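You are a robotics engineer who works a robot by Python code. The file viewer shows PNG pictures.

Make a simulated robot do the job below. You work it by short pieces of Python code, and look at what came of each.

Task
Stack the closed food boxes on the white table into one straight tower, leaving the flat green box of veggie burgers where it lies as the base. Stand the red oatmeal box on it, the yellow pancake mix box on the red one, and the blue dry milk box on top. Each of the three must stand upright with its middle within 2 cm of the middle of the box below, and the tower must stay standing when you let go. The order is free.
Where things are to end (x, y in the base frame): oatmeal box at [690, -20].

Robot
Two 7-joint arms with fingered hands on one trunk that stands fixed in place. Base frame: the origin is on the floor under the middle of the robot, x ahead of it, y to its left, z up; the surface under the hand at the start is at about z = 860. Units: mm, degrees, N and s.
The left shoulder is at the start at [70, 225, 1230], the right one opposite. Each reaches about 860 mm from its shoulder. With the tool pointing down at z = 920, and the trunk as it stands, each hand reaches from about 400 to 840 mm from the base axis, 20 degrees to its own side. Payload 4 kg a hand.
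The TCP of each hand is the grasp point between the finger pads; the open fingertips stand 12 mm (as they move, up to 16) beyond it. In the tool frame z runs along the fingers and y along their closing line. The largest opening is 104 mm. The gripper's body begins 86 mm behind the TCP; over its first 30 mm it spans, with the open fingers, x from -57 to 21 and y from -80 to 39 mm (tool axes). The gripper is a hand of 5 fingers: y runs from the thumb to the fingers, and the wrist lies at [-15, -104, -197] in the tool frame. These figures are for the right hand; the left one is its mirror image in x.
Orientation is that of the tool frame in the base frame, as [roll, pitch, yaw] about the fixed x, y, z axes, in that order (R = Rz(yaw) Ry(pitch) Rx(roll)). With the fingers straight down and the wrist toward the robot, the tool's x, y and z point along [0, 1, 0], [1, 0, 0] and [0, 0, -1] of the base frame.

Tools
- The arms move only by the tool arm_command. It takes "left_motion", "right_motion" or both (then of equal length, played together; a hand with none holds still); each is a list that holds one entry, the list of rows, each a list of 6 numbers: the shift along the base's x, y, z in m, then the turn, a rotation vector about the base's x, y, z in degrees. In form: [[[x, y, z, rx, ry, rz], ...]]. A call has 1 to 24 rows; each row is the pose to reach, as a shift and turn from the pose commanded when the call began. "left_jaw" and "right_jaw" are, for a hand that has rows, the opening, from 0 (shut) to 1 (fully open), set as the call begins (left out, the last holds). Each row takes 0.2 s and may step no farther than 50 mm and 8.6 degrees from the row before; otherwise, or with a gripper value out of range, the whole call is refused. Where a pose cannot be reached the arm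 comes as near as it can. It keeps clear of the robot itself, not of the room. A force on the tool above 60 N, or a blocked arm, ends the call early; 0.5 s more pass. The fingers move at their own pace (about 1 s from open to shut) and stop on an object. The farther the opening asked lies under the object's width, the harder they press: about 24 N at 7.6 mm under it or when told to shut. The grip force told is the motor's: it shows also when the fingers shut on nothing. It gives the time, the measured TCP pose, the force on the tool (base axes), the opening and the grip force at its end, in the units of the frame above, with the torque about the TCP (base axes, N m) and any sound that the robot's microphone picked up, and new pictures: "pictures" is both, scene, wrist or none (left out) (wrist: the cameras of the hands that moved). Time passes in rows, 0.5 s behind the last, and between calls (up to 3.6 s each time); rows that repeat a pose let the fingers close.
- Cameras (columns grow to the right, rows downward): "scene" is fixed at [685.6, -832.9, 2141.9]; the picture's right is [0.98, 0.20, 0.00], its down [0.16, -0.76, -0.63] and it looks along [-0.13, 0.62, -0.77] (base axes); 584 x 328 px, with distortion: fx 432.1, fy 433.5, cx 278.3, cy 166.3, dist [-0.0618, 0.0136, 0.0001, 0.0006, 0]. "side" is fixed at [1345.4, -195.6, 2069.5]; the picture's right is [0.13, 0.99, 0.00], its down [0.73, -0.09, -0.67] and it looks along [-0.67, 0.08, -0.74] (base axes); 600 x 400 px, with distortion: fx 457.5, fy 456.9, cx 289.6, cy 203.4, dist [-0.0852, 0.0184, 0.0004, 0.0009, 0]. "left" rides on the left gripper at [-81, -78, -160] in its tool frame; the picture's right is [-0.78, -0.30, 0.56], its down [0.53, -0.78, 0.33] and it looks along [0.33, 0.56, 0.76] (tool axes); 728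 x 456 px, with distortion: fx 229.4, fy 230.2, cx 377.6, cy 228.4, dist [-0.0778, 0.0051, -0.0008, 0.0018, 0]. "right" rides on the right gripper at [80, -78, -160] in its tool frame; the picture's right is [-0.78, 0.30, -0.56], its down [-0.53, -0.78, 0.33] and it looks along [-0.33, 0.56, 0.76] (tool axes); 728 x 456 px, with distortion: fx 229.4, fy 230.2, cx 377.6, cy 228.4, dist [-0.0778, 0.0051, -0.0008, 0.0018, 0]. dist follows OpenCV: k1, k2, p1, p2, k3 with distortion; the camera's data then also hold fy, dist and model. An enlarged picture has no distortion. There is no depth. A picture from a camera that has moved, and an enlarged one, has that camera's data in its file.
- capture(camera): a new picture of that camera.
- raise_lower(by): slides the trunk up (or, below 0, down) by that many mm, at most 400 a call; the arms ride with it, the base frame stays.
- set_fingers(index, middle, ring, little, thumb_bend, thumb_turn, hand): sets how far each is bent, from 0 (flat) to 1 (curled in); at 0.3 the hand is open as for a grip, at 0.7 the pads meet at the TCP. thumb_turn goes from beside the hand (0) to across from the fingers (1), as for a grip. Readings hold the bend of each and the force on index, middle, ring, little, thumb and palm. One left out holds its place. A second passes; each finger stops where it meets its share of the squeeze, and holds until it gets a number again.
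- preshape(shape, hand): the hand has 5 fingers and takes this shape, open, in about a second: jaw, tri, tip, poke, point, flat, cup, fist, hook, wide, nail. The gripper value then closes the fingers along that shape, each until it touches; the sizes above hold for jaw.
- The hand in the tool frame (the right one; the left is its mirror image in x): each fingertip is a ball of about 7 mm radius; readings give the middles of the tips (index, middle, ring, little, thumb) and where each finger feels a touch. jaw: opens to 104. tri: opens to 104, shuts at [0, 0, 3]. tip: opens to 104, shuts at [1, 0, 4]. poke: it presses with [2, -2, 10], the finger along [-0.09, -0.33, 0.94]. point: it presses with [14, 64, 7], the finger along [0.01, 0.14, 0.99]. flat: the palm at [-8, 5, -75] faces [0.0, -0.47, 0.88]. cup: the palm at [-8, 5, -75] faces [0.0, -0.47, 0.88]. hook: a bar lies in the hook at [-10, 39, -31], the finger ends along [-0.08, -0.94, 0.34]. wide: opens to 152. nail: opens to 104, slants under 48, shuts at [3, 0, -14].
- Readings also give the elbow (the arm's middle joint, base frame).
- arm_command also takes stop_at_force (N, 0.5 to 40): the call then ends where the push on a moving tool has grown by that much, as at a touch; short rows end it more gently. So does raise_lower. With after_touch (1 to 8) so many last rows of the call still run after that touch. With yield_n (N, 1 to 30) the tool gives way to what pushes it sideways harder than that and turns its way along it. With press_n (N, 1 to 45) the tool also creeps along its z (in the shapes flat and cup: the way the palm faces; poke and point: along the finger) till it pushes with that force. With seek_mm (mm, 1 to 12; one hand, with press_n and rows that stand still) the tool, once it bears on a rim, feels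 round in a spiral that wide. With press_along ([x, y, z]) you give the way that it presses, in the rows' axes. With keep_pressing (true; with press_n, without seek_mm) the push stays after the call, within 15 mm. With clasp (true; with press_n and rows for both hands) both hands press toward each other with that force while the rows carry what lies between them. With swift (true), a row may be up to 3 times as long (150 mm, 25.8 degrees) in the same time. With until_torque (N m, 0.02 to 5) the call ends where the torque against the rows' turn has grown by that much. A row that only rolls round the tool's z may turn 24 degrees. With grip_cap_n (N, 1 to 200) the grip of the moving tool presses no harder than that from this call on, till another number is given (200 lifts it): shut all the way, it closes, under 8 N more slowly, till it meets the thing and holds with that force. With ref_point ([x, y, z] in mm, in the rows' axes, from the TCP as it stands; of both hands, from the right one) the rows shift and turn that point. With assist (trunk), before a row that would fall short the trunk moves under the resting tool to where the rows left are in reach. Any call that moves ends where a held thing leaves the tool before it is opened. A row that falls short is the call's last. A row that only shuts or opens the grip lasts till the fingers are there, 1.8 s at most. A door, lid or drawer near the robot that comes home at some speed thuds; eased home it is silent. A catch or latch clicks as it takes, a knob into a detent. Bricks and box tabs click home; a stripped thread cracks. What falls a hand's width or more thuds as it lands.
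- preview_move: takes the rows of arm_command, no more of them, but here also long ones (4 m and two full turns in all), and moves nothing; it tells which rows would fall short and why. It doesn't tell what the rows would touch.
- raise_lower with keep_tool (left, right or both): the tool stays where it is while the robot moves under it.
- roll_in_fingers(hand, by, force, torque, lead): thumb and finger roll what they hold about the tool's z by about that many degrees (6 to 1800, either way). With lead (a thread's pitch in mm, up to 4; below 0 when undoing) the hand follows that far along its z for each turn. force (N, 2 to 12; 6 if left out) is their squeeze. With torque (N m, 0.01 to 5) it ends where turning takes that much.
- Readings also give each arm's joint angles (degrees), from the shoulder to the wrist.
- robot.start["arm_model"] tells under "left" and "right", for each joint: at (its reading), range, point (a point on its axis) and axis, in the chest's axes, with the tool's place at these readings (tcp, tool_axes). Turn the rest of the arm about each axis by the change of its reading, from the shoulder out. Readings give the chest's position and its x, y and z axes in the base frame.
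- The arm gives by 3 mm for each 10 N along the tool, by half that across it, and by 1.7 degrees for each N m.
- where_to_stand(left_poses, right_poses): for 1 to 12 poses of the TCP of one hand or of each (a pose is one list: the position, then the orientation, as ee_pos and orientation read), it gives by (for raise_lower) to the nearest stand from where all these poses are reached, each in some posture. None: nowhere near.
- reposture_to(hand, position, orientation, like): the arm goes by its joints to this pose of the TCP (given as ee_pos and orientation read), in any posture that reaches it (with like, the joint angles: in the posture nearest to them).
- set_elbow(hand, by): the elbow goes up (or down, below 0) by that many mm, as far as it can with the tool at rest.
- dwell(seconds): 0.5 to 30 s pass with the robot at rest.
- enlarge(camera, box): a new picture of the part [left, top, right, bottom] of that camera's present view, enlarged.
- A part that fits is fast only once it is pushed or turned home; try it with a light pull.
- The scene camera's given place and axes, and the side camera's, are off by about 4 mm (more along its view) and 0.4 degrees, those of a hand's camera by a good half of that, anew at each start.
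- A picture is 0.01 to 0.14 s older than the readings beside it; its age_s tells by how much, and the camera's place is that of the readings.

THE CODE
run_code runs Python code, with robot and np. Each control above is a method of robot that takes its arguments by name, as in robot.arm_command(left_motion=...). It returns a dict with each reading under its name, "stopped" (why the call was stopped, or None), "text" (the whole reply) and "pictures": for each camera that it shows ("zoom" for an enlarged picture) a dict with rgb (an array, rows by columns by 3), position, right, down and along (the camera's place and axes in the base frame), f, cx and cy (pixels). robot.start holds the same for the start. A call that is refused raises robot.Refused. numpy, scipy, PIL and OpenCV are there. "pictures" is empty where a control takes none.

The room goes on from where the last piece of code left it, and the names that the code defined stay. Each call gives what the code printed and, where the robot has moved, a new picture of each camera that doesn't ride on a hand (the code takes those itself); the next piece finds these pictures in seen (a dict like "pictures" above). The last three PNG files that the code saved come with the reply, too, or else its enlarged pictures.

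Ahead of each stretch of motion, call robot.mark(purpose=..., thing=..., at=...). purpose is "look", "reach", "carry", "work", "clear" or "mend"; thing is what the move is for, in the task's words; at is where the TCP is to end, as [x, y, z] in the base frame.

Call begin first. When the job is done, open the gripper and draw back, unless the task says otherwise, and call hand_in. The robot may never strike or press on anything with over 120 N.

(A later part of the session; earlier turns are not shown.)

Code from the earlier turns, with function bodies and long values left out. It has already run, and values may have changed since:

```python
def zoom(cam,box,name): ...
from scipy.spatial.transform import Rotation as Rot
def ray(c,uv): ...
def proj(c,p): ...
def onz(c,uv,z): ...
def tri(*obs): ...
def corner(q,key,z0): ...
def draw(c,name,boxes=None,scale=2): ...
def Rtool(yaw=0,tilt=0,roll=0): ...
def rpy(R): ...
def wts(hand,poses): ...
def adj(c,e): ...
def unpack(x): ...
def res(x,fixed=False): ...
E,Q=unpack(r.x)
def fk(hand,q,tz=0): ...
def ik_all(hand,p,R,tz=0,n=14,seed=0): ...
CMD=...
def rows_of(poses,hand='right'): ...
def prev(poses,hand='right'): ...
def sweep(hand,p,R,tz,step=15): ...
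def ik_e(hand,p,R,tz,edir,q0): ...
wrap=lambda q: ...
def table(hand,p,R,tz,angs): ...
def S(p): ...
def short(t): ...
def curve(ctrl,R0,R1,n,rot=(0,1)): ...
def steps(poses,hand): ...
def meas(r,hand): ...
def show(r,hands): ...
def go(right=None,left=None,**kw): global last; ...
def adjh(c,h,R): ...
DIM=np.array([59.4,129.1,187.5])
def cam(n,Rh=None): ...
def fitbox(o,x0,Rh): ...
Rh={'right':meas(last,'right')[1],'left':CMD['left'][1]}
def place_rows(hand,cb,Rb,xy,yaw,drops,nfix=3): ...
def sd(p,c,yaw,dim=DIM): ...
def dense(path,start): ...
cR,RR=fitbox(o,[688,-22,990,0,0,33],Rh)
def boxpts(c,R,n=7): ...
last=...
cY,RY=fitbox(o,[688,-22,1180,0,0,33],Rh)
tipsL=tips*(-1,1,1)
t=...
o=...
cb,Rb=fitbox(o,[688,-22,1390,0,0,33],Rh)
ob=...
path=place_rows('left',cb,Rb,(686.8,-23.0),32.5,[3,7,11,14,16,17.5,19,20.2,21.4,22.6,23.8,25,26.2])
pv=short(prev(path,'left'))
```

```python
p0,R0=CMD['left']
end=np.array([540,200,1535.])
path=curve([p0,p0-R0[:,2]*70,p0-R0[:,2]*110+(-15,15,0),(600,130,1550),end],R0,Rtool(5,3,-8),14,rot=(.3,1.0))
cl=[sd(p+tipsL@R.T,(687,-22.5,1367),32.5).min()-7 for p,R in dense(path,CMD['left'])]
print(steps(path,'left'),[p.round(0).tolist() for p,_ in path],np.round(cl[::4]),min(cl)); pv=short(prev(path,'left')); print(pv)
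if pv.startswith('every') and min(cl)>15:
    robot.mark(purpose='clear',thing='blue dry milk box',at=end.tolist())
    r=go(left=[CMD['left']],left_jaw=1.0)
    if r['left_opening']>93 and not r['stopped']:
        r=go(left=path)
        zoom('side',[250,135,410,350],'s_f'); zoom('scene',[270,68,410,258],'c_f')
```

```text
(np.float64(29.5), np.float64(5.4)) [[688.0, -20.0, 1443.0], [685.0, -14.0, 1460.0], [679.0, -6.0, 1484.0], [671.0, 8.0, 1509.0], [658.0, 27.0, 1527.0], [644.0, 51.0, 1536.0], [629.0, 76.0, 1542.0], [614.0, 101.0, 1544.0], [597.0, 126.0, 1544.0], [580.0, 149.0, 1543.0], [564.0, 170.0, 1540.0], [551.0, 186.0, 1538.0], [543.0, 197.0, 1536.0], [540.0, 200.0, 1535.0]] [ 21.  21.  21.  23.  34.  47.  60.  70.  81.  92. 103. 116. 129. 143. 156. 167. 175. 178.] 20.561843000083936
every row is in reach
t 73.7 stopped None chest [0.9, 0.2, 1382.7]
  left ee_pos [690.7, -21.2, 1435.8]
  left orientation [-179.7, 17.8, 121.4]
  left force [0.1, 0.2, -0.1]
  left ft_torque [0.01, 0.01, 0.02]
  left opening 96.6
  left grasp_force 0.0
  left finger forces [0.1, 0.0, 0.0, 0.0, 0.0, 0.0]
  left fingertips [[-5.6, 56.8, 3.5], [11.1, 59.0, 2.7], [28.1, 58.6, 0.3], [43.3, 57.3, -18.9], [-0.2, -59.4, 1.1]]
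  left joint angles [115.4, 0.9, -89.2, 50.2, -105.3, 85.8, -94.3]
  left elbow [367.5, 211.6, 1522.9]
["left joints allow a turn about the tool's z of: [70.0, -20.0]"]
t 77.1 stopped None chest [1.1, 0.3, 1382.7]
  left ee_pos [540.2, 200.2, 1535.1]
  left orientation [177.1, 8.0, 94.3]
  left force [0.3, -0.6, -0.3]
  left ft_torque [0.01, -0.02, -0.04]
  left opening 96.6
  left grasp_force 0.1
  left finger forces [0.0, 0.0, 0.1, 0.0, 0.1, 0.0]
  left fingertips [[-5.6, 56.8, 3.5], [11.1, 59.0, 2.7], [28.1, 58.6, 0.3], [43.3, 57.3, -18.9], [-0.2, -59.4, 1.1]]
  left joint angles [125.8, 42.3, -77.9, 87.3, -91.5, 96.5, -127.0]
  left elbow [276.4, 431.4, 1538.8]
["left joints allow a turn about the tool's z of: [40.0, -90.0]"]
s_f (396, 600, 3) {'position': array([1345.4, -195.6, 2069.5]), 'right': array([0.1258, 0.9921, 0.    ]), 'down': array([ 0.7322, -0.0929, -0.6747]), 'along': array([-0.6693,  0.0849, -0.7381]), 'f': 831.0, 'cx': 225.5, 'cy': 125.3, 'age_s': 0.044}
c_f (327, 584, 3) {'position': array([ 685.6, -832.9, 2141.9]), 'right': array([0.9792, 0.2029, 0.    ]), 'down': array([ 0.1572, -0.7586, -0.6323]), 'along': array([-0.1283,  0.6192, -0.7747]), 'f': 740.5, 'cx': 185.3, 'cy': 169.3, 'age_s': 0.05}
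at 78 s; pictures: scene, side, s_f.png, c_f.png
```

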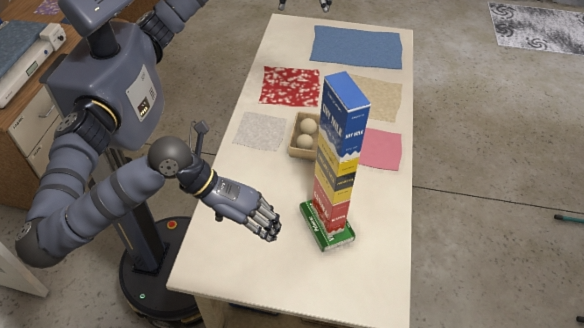

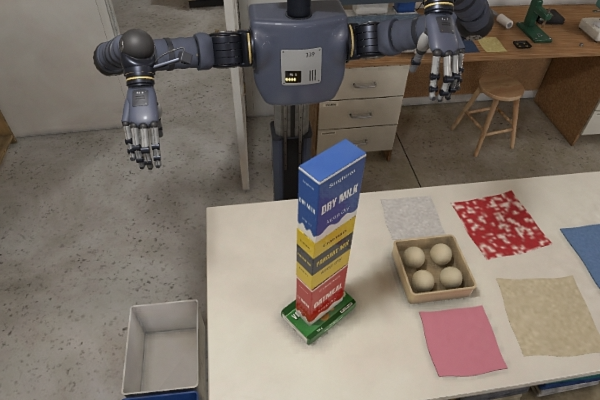

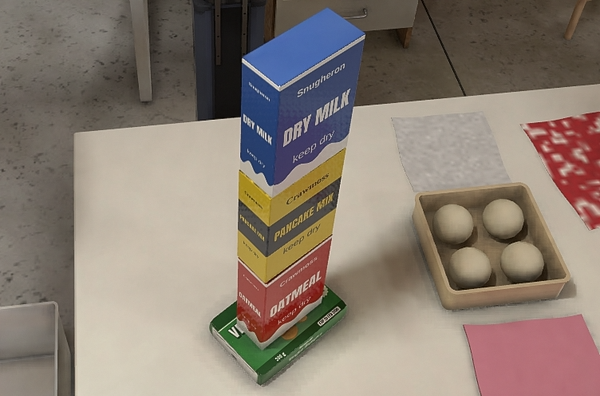

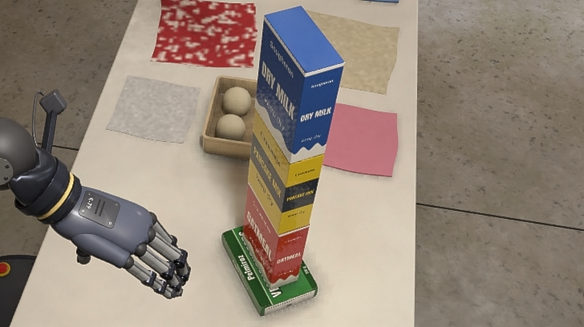

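```python
o=[('s_f',(-1,-1,1),(242,58)),('s_f',(1,-1,1),(280,87)),('s_f',(1,1,1),(366,35)),('s_f',(-1,1,1),(328,8)),('s_f',(1,-1,0),(272,198)),('s_f',(-1,-1,0),(240,170)),('s_f',(1,1,0),(347,146)),
('c_f',(-1,-1,1),(305,74)),('c_f',(1,-1,1),(345,62)),('c_f',(-1,1,1),(264,15)),('c_f',(1,1,1),(302,6)),('c_f',(-1,-1,0),(290,164)),('c_f',(1,-1,0),(325,153))]
cBf,RBf=fitbox(o,[688,-22,1367,0,0,33],Rh)
F={'g':Q['g']}
for k,c,R in (('r',cR,RR),('y',cY,RY),('b',cBf,RBf)):
    F[k]=np.array([c[0],c[1],Rot.from_matrix(R).as_euler('xyz',degrees=True)[2],*DIM,c[2]-DIM[2]/2])
for a,b in ('gr','ry','yb'): print(a,b,'offset mm',np.linalg.norm(F[a][:2]-F[b][:2]).round(1))
draw(cam('s_f'),'fin_s',F); draw(cam('c_f'),'fin_c',F)
```

```text
centre [ 685.4  -21.6 1367.6] roll,pitch,yaw [-0.1   0.01 32.7 ] bottom [ 685.5  -21.8 1273.8] top [ 685.3  -21.5 1461.3] rms mm 0.54 max 1.1
g r offset mm 1.7
r y offset mm 2.4
y b offset mm 3.3
at 78 s; pictures: fin_s.png, fin_c.png
```

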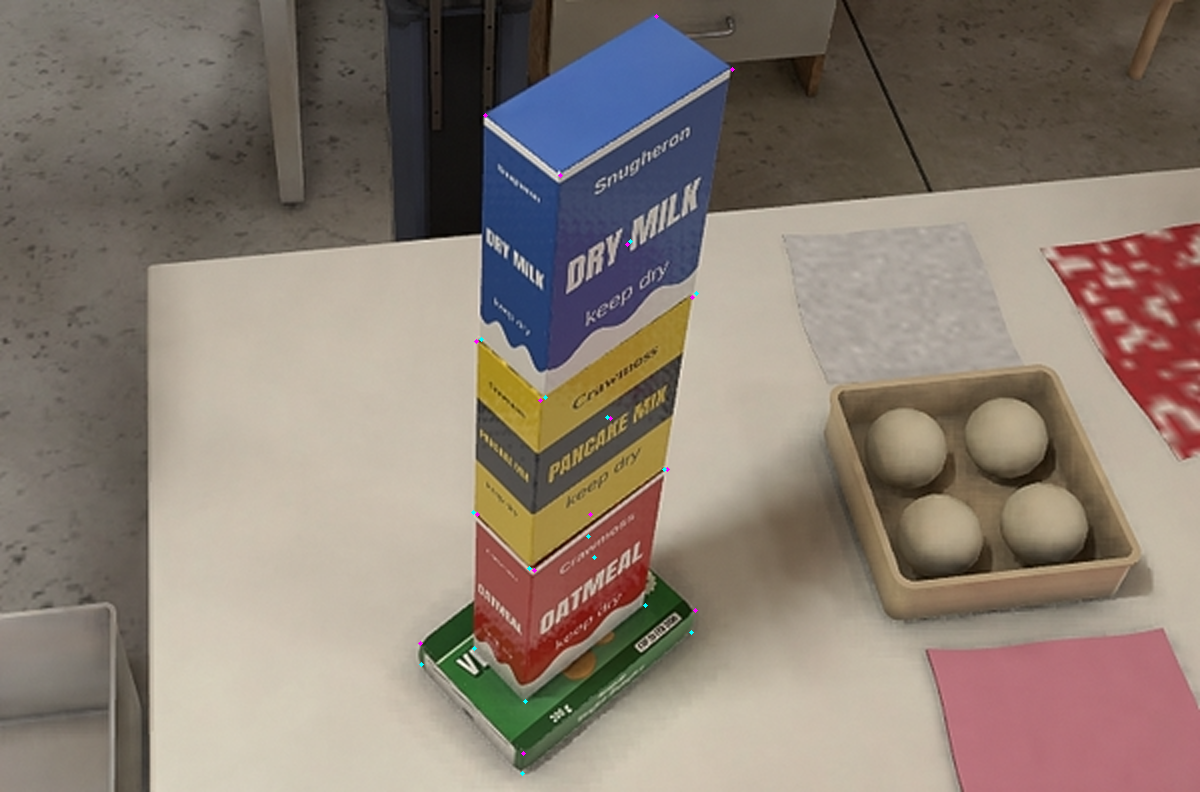

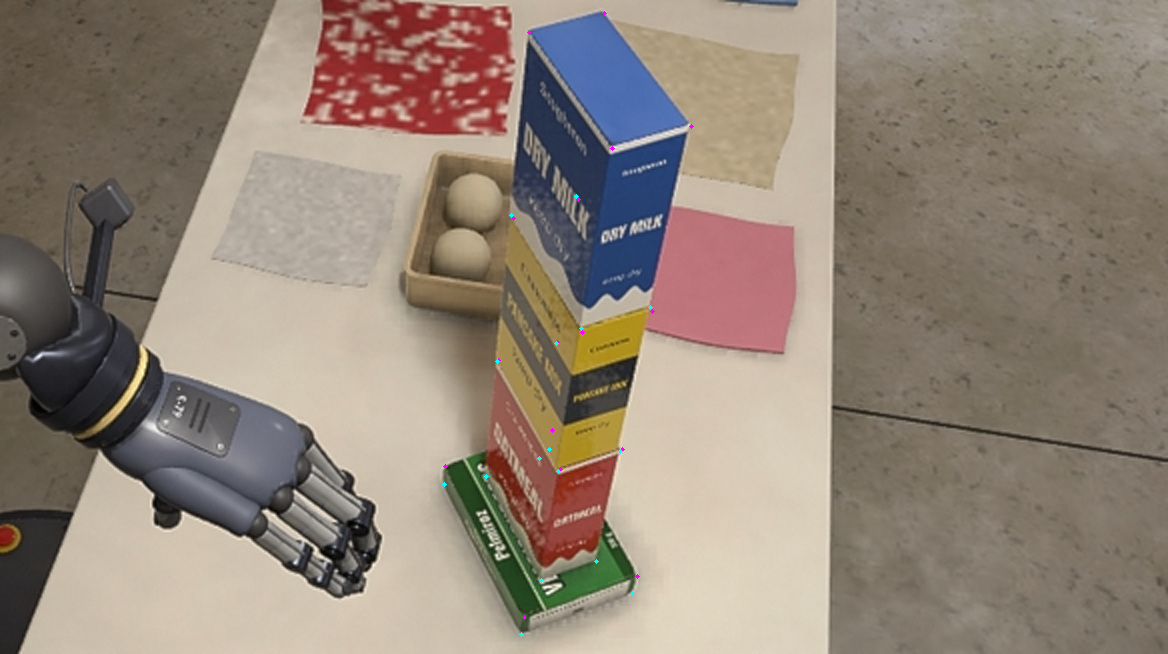

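Request:
hand_in()

```text
Handed in.
```

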